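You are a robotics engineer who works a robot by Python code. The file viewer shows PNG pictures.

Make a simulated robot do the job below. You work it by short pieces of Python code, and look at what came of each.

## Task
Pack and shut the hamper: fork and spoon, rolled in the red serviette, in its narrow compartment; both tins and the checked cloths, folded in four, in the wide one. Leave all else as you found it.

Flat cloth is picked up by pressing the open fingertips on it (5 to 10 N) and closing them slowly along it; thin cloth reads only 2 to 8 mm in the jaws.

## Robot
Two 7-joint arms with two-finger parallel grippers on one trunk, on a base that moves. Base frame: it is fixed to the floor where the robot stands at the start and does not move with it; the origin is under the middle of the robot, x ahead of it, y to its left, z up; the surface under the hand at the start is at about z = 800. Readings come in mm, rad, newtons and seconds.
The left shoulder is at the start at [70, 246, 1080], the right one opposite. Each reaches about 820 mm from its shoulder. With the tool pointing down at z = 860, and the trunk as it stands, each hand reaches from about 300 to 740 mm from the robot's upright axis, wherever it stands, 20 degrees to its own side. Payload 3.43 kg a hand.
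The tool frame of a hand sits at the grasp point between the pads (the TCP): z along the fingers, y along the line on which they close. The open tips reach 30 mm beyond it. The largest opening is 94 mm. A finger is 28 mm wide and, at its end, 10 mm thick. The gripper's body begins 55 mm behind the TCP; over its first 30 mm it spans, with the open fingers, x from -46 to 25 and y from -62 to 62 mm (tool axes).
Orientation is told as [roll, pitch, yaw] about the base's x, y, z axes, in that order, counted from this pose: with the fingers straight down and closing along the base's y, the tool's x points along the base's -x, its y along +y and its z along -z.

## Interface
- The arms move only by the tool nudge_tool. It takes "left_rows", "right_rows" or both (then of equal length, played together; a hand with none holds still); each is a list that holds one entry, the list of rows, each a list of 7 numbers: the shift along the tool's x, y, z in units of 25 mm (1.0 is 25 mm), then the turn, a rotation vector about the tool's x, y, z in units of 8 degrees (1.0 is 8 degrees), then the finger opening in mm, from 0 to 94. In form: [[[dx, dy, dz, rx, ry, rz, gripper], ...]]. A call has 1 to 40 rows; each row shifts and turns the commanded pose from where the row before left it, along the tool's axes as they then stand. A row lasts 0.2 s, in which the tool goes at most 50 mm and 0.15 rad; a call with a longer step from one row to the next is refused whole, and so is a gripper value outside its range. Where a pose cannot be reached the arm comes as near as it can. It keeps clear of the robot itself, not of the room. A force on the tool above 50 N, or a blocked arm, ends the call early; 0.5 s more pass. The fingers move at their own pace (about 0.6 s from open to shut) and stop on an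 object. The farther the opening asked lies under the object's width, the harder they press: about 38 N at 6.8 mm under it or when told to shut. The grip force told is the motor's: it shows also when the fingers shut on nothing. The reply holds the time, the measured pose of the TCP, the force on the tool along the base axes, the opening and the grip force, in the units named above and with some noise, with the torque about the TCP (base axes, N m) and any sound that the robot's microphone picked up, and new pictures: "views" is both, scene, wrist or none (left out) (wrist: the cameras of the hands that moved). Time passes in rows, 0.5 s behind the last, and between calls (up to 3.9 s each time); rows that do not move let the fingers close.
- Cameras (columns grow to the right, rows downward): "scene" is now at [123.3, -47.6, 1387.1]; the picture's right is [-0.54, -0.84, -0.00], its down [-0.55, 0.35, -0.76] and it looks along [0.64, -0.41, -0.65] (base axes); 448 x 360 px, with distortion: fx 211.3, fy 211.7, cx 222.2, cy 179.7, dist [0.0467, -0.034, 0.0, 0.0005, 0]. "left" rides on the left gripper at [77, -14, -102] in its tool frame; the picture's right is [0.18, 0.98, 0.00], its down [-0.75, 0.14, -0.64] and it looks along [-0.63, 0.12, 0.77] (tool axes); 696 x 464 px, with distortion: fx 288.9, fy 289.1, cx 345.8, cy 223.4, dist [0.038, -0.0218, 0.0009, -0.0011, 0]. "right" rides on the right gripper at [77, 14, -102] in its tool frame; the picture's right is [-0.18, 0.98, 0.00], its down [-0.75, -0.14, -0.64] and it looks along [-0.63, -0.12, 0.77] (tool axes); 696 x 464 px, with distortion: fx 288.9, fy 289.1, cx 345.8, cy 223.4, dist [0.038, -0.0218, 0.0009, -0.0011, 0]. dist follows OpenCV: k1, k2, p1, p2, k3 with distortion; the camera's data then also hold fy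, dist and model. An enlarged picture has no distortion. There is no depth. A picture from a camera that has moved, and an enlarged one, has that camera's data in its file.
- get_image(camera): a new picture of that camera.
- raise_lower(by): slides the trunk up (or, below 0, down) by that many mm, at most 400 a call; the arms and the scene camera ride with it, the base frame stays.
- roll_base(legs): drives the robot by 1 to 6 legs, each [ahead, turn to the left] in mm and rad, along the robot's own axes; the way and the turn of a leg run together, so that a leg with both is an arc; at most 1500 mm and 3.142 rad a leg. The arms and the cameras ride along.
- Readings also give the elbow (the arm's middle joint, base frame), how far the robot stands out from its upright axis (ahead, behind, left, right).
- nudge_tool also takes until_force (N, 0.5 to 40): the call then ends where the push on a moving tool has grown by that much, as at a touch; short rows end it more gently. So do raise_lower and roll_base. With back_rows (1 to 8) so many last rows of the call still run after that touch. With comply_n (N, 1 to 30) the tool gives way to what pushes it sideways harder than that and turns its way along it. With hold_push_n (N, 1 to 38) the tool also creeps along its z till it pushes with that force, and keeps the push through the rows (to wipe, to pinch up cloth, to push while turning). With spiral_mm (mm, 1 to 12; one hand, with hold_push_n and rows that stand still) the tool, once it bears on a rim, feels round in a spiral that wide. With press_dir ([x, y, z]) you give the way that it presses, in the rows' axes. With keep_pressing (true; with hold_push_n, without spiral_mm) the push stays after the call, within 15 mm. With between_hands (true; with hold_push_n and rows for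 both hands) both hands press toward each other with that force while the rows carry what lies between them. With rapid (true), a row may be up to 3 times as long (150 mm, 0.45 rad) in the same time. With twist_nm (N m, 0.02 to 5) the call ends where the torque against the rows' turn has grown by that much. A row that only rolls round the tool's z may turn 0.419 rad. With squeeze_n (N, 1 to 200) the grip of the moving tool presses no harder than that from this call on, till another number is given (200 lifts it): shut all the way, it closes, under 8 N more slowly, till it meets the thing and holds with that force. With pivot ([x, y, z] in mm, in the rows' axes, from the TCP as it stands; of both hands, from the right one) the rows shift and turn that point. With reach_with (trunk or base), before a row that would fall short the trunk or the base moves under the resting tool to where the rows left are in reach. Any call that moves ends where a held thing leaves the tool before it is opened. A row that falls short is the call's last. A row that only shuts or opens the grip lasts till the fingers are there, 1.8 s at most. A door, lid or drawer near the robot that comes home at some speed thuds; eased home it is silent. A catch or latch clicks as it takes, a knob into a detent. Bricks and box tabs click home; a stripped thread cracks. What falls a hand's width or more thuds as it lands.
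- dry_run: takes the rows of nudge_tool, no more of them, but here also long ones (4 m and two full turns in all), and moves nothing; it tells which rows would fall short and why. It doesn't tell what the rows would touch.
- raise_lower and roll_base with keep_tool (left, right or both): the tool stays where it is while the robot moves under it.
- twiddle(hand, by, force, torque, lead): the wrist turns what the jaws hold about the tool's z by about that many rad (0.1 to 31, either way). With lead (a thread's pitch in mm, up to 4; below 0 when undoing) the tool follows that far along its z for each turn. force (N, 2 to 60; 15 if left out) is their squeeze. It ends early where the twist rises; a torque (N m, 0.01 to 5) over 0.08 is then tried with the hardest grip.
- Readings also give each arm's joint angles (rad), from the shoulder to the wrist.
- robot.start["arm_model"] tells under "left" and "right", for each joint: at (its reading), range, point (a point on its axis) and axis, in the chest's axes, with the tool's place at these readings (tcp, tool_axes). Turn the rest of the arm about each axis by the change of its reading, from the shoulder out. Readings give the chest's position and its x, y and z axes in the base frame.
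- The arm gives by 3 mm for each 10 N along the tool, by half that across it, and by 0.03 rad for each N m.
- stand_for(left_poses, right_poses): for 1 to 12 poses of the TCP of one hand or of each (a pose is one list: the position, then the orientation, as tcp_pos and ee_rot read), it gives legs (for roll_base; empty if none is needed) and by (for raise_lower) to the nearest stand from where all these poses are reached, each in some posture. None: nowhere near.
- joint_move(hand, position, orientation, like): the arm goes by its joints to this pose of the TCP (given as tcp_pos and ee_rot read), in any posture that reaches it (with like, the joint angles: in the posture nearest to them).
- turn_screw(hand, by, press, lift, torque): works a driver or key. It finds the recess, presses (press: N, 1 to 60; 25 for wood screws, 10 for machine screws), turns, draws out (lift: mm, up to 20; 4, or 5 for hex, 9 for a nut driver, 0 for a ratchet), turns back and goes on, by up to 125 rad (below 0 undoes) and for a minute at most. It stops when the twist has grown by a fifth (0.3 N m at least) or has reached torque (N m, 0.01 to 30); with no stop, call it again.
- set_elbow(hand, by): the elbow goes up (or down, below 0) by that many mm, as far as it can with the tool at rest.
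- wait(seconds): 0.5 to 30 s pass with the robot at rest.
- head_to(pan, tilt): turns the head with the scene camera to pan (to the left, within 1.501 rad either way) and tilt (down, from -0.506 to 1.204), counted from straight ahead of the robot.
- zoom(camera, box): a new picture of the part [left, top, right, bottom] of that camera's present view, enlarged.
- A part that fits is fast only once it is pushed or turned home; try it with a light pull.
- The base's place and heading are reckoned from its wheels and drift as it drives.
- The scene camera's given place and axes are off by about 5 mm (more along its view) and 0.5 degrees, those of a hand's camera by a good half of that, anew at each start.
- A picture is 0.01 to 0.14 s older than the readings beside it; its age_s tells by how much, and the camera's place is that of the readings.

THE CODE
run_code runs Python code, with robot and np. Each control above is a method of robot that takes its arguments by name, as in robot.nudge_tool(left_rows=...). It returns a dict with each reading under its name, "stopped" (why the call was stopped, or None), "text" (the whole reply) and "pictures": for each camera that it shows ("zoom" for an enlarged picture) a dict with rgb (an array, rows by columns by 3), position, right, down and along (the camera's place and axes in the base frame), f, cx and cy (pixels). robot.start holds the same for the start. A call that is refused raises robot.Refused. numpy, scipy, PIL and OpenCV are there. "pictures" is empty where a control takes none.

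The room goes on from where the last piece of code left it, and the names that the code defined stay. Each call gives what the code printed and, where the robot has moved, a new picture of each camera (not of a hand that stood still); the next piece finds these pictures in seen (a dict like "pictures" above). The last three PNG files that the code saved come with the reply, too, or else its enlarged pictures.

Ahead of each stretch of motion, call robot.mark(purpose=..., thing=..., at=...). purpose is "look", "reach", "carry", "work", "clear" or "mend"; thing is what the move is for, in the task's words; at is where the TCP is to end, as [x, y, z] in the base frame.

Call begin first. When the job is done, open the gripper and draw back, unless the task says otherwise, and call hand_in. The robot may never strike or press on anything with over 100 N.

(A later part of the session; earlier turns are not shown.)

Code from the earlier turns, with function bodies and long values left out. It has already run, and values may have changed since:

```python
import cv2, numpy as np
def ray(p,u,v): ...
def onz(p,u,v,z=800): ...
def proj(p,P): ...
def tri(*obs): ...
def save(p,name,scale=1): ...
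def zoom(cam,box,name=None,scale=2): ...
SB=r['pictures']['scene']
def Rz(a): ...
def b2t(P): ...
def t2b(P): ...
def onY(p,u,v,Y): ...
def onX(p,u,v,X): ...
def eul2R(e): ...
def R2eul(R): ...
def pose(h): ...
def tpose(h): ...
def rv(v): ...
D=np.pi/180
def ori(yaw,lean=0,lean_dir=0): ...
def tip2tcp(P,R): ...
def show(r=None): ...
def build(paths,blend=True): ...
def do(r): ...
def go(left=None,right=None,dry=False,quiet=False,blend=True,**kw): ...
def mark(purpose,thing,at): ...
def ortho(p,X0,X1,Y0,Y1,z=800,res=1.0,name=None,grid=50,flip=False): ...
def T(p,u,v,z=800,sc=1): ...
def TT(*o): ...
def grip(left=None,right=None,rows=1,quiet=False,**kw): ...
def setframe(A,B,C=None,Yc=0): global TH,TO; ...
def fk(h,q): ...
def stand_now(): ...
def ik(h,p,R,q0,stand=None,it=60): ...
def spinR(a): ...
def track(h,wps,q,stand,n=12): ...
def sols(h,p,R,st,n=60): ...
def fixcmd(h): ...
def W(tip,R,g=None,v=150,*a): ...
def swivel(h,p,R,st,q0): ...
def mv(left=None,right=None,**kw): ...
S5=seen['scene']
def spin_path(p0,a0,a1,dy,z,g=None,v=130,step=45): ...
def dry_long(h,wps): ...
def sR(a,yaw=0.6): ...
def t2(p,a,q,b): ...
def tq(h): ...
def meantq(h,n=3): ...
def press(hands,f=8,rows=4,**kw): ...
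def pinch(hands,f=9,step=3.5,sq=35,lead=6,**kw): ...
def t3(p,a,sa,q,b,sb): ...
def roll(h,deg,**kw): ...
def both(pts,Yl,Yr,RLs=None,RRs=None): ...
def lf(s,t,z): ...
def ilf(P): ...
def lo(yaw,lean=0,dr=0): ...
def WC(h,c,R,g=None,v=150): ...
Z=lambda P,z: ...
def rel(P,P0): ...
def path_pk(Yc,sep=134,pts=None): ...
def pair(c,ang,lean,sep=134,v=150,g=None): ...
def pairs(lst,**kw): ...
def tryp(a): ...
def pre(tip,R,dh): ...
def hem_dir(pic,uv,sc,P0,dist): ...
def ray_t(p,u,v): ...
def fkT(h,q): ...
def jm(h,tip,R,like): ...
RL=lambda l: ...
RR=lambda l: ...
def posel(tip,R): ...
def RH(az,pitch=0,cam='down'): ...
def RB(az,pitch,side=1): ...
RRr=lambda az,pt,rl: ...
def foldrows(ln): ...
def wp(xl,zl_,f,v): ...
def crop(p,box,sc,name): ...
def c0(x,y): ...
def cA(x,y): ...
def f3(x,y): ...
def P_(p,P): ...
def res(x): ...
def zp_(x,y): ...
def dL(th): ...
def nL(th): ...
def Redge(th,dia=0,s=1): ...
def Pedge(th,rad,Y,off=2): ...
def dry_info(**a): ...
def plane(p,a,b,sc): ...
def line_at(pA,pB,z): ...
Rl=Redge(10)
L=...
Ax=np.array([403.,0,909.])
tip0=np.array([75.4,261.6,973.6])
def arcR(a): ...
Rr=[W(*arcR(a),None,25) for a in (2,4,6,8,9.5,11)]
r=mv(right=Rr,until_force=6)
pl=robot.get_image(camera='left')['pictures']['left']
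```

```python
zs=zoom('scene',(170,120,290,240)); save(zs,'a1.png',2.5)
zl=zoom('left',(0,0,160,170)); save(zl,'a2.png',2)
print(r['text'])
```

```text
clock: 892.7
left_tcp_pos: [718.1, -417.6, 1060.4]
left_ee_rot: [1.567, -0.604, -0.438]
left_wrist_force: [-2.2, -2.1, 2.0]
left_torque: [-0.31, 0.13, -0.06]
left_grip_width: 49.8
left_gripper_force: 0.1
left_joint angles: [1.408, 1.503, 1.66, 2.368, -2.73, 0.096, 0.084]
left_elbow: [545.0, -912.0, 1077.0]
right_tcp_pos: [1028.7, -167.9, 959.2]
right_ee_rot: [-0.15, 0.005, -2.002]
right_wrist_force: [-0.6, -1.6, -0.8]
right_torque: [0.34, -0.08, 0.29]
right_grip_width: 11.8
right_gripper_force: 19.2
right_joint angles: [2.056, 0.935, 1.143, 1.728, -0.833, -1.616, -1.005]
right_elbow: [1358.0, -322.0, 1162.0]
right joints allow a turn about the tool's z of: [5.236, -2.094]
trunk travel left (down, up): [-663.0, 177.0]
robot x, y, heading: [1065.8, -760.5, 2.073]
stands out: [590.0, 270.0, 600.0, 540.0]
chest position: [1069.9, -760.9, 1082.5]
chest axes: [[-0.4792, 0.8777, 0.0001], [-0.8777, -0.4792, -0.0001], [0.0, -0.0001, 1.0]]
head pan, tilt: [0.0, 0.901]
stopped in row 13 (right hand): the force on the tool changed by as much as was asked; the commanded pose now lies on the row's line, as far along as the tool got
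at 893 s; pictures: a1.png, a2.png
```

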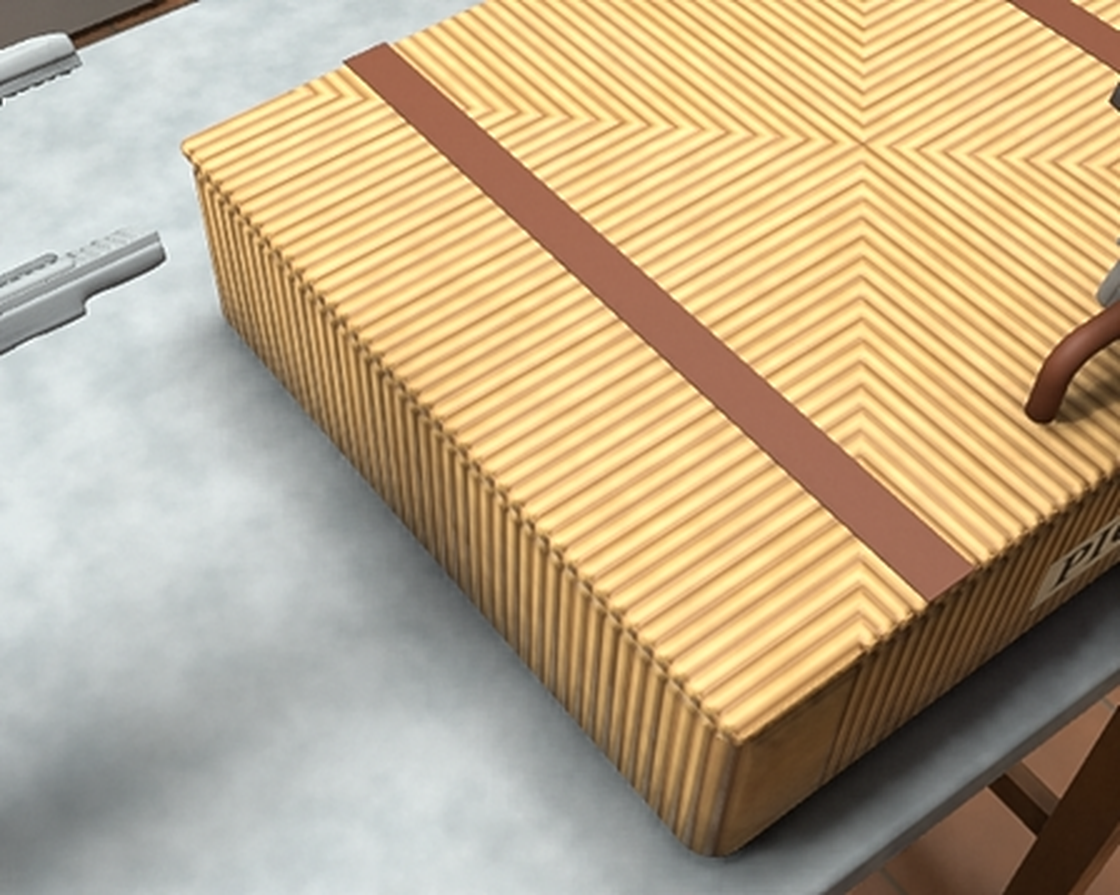

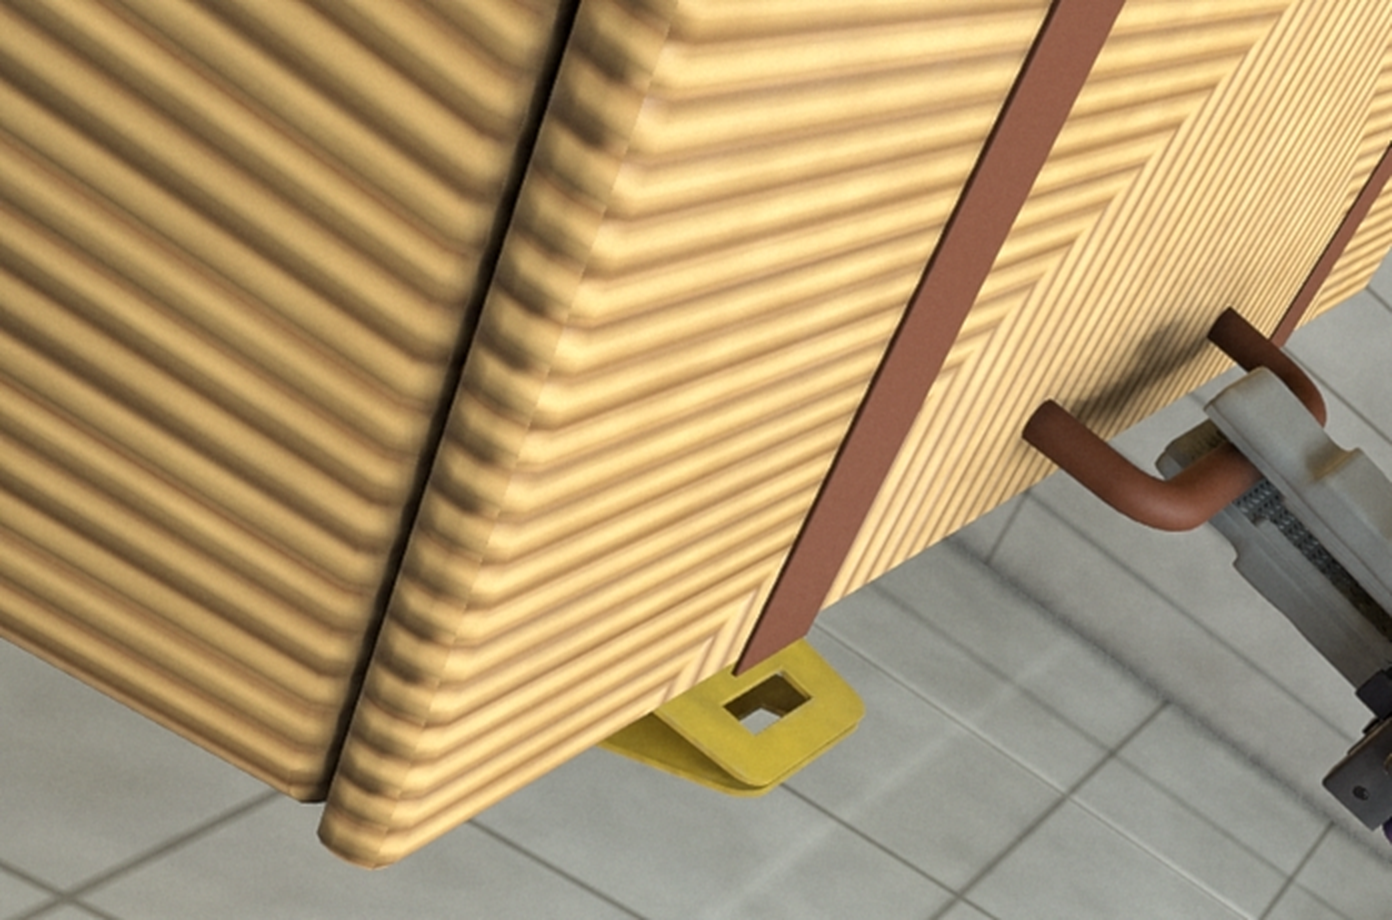

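```python
Rn=tpose('right')[1]
Rr=[W((70.2,261.3,930),Rn,36,60,0.4),W((63,261,975),Rn,46,120),W((30,258,1060),ori(90,12,0),60,160)]
mark('clear','handle of the hamper lid',tip2tcp((30,258,1060),ori(90,12,0)))
r=mv(right=Rr,squeeze_n=200); print([l for l in r['text'].split('\n') if 'sound' in l.lower()])
zs=zoom('scene',(170,80,380,245)); save(zs,'a1.png',2.5)
zl2=zoom('left',(0,0,160,170)); save(zl2,'a2.png',2)
```

```text
left tcp [ 238.7  620.2 1060.3] tip [ 238.8  590.2 1060.2] z [   0. -100.   -0.] x [ 82.   1. -57.] w 49.8 gf 0.1 F [0.9 2.4 2.1] q [1.4, 1.5, 1.66, 2.37, -2.73, 0.1, 0.08] elb [ 182.2 1141.1 1078. ]
right tcp [  22.4  257.4 1089. ] tip [  28.8  257.6 1059.7] z [ 21.   0. -98.] x [  -1. -100.   -1.] w 59.7 gf 0.0 F [ 0.5  1.5 -1. ] q [2.32, 1.03, 1.19, 1.73, -0.55, -1.91, -0.9] elb [-343.3  270.4 1192. ]
base [-222.7  780.3] 324.3 chest z 1083.0 t 894.9
>> right joints allow a turn about the tool's z of: [5.236, -2.269]
[]
at 895 s; pictures: scene, right, a1.png, a2.png
```

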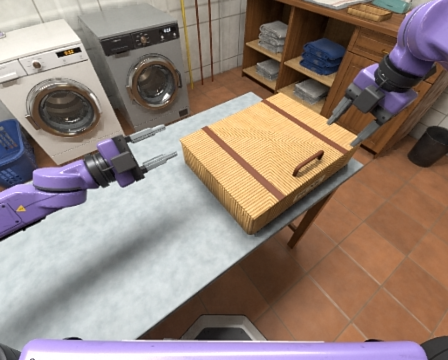

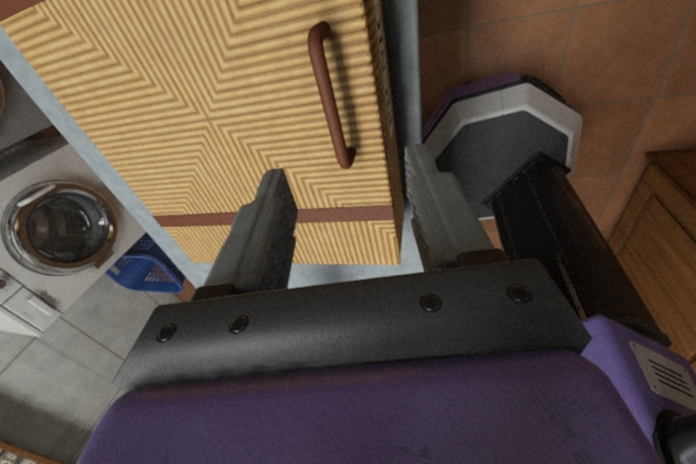

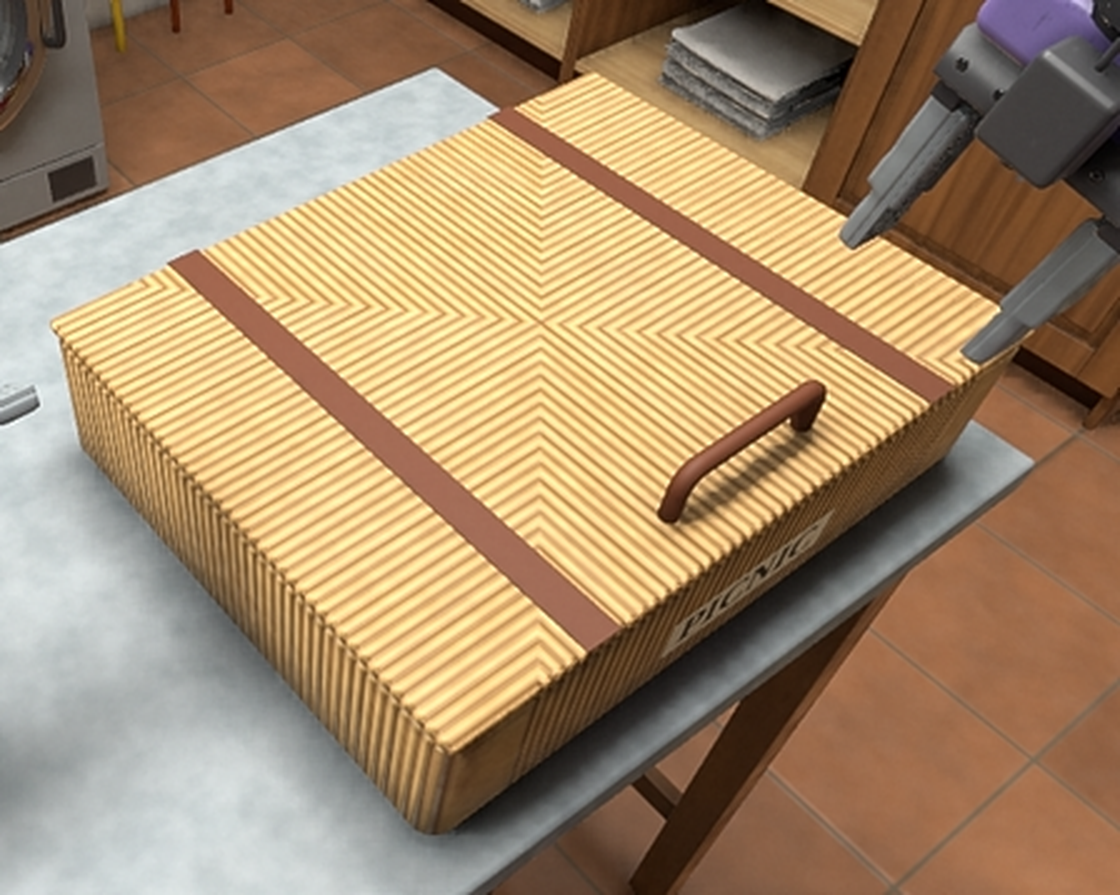

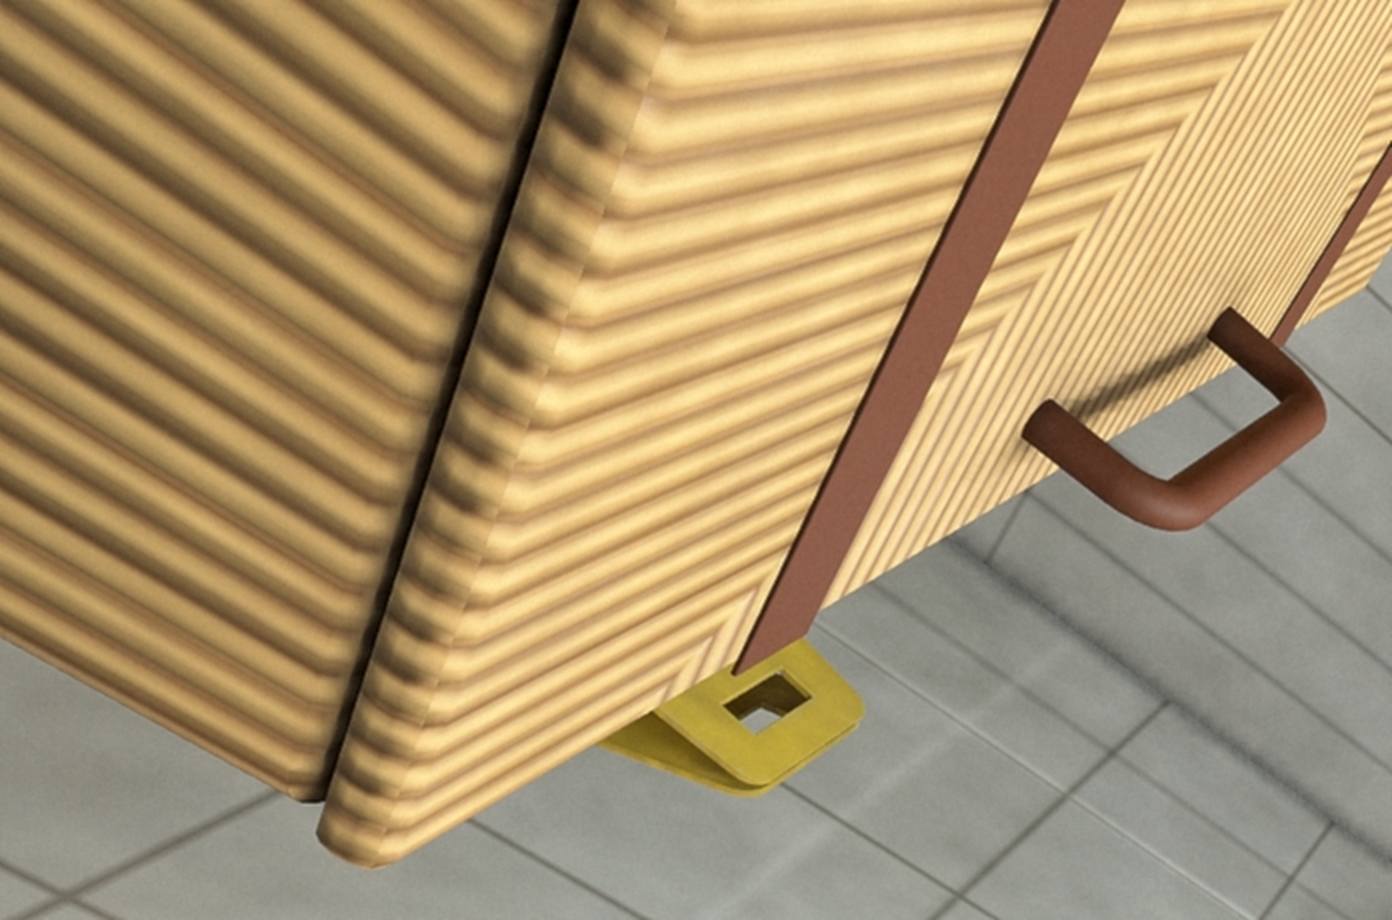

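```python
pr=seen['right']
print('strap front (scene+left)',t3(zs,(586,650),2.5,zl2,(736,675),2))
print('strap front (scene+right)',t3(zs,(586,650),2.5,pr,(393,219.5),1))
print('strap back (scene+right)',t3(zs,(167,264),2.5,pr,(162,226),1))
print('centre (scene+right)',t3(zs,(540,323),2.5,pr,(208,123),1))
print('strap front (left+right)',t3(pr,(393,219.5),1,zl2,(736,675),2))
for q in ((52,322),(452,752),(595,72)): print(np.round(T(zs,q[0]/2.5,q[1]/2.5,z=914),1))
```

```text
strap front (scene+left) (array([ 31.1, 411.9, 909.5]), [3.2, 3.2])
strap front (scene+right) (array([ 31.6, 411.9, 914.5]), [0.1, 0.1])
strap back (scene+right) (array([394.7, 418.1, 915.3]), [0.7, 0.7])
centre (scene+right) (array([214.1, 268.2, 918.3]), [1.8, 1.8])
strap front (left+right) (array([ 32.4, 417.1, 908.6]), [0.2, 0.2])
[389.1 503.9 914. ]
[ 28.6 499.3 914. ]
[398.6  30.9 914. ]
at 895 s; pictures: none, as the robot has not moved
```

```python
save(SB,'a1.png',3); save(S5,'a2.png',3); save(robot.get_image(camera='scene')['pictures']['scene'],'a3.png',3)
```

```text
at 895 s; pictures: a1.png, a2.png, a3.png
```

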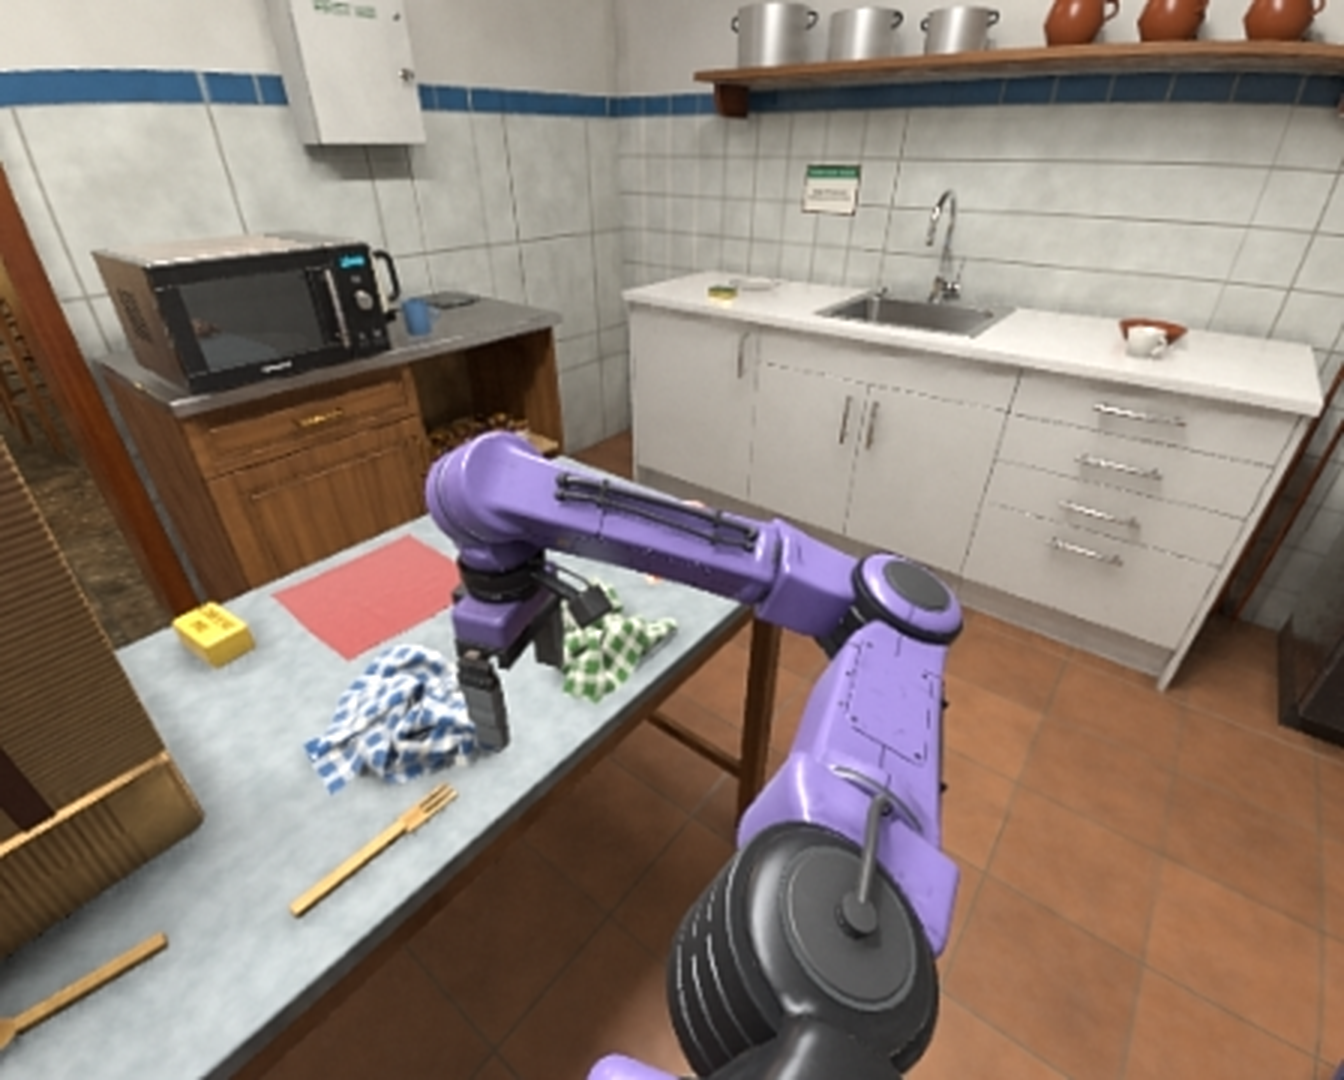

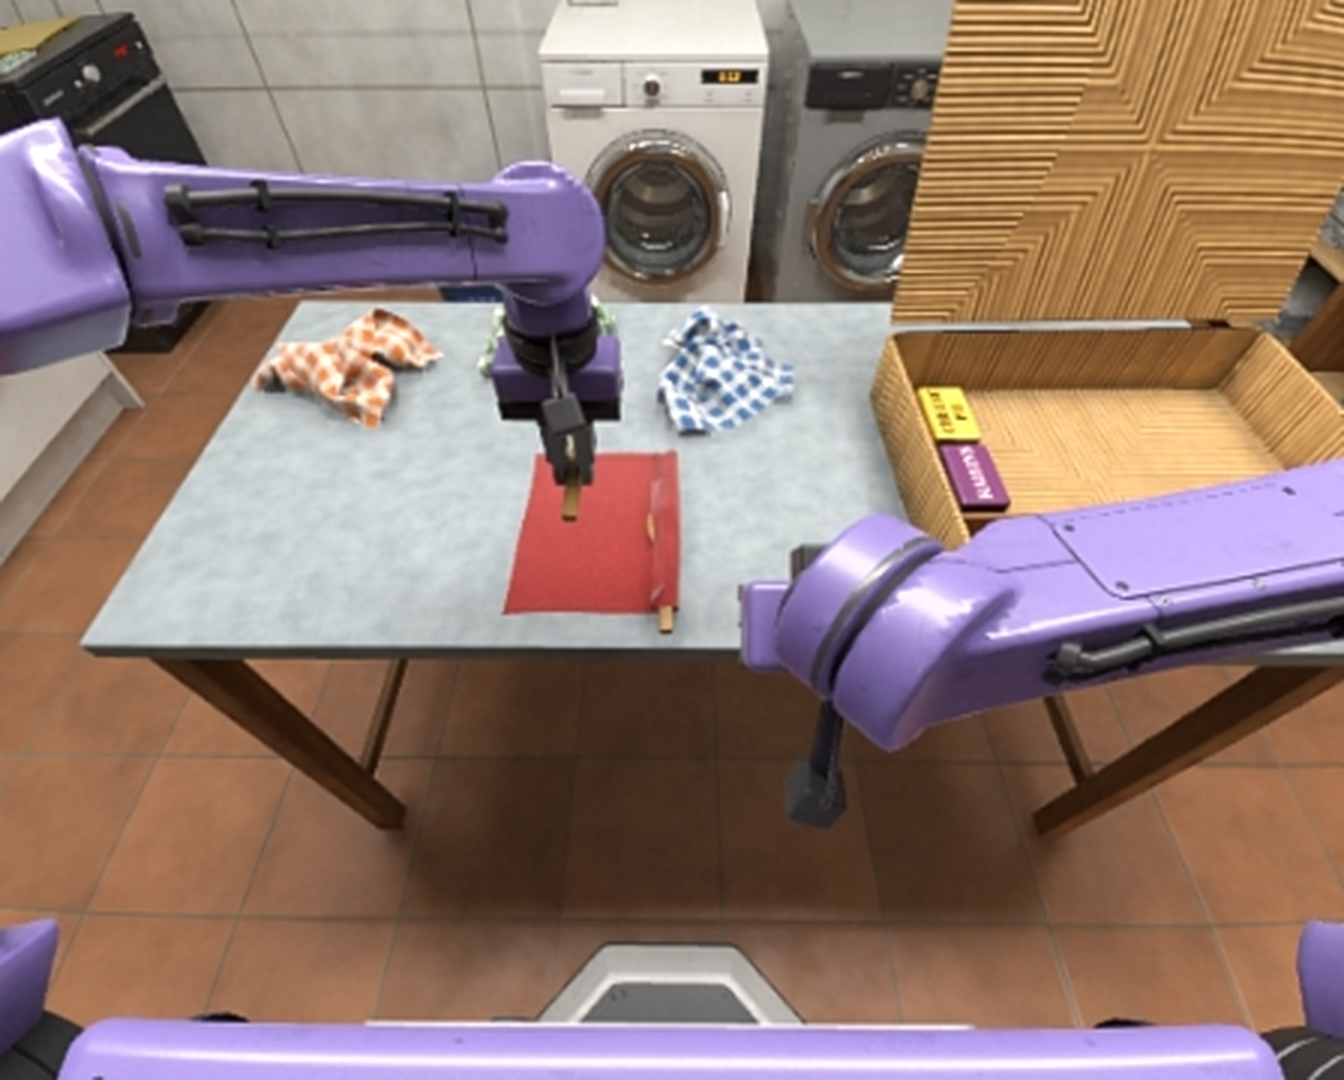

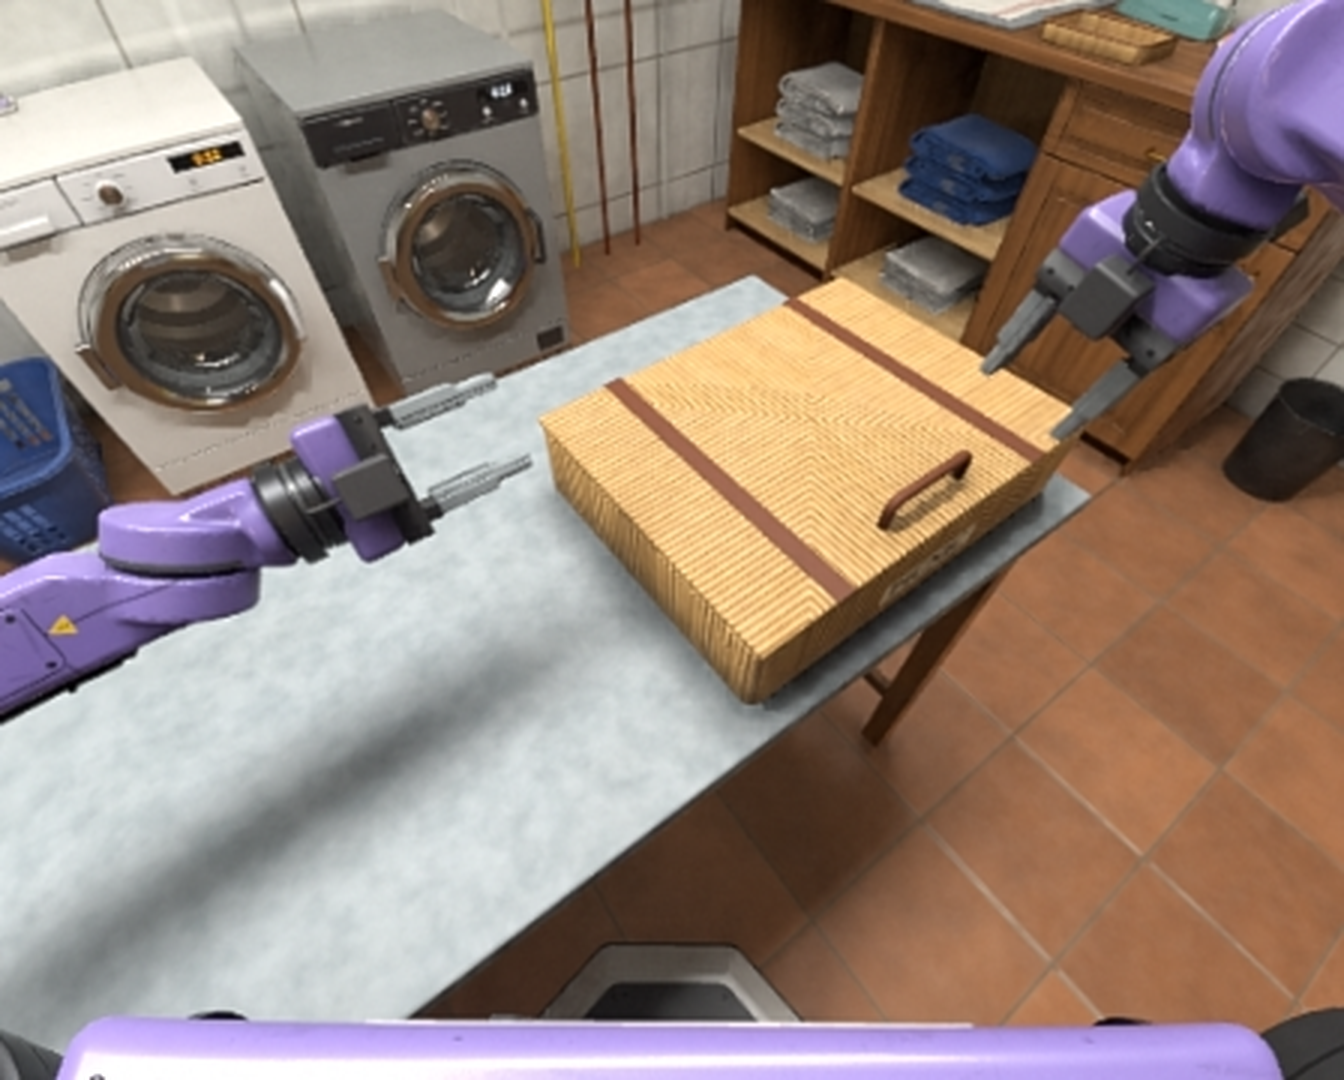

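Request:
hand_in()

```text
Handed in.
```

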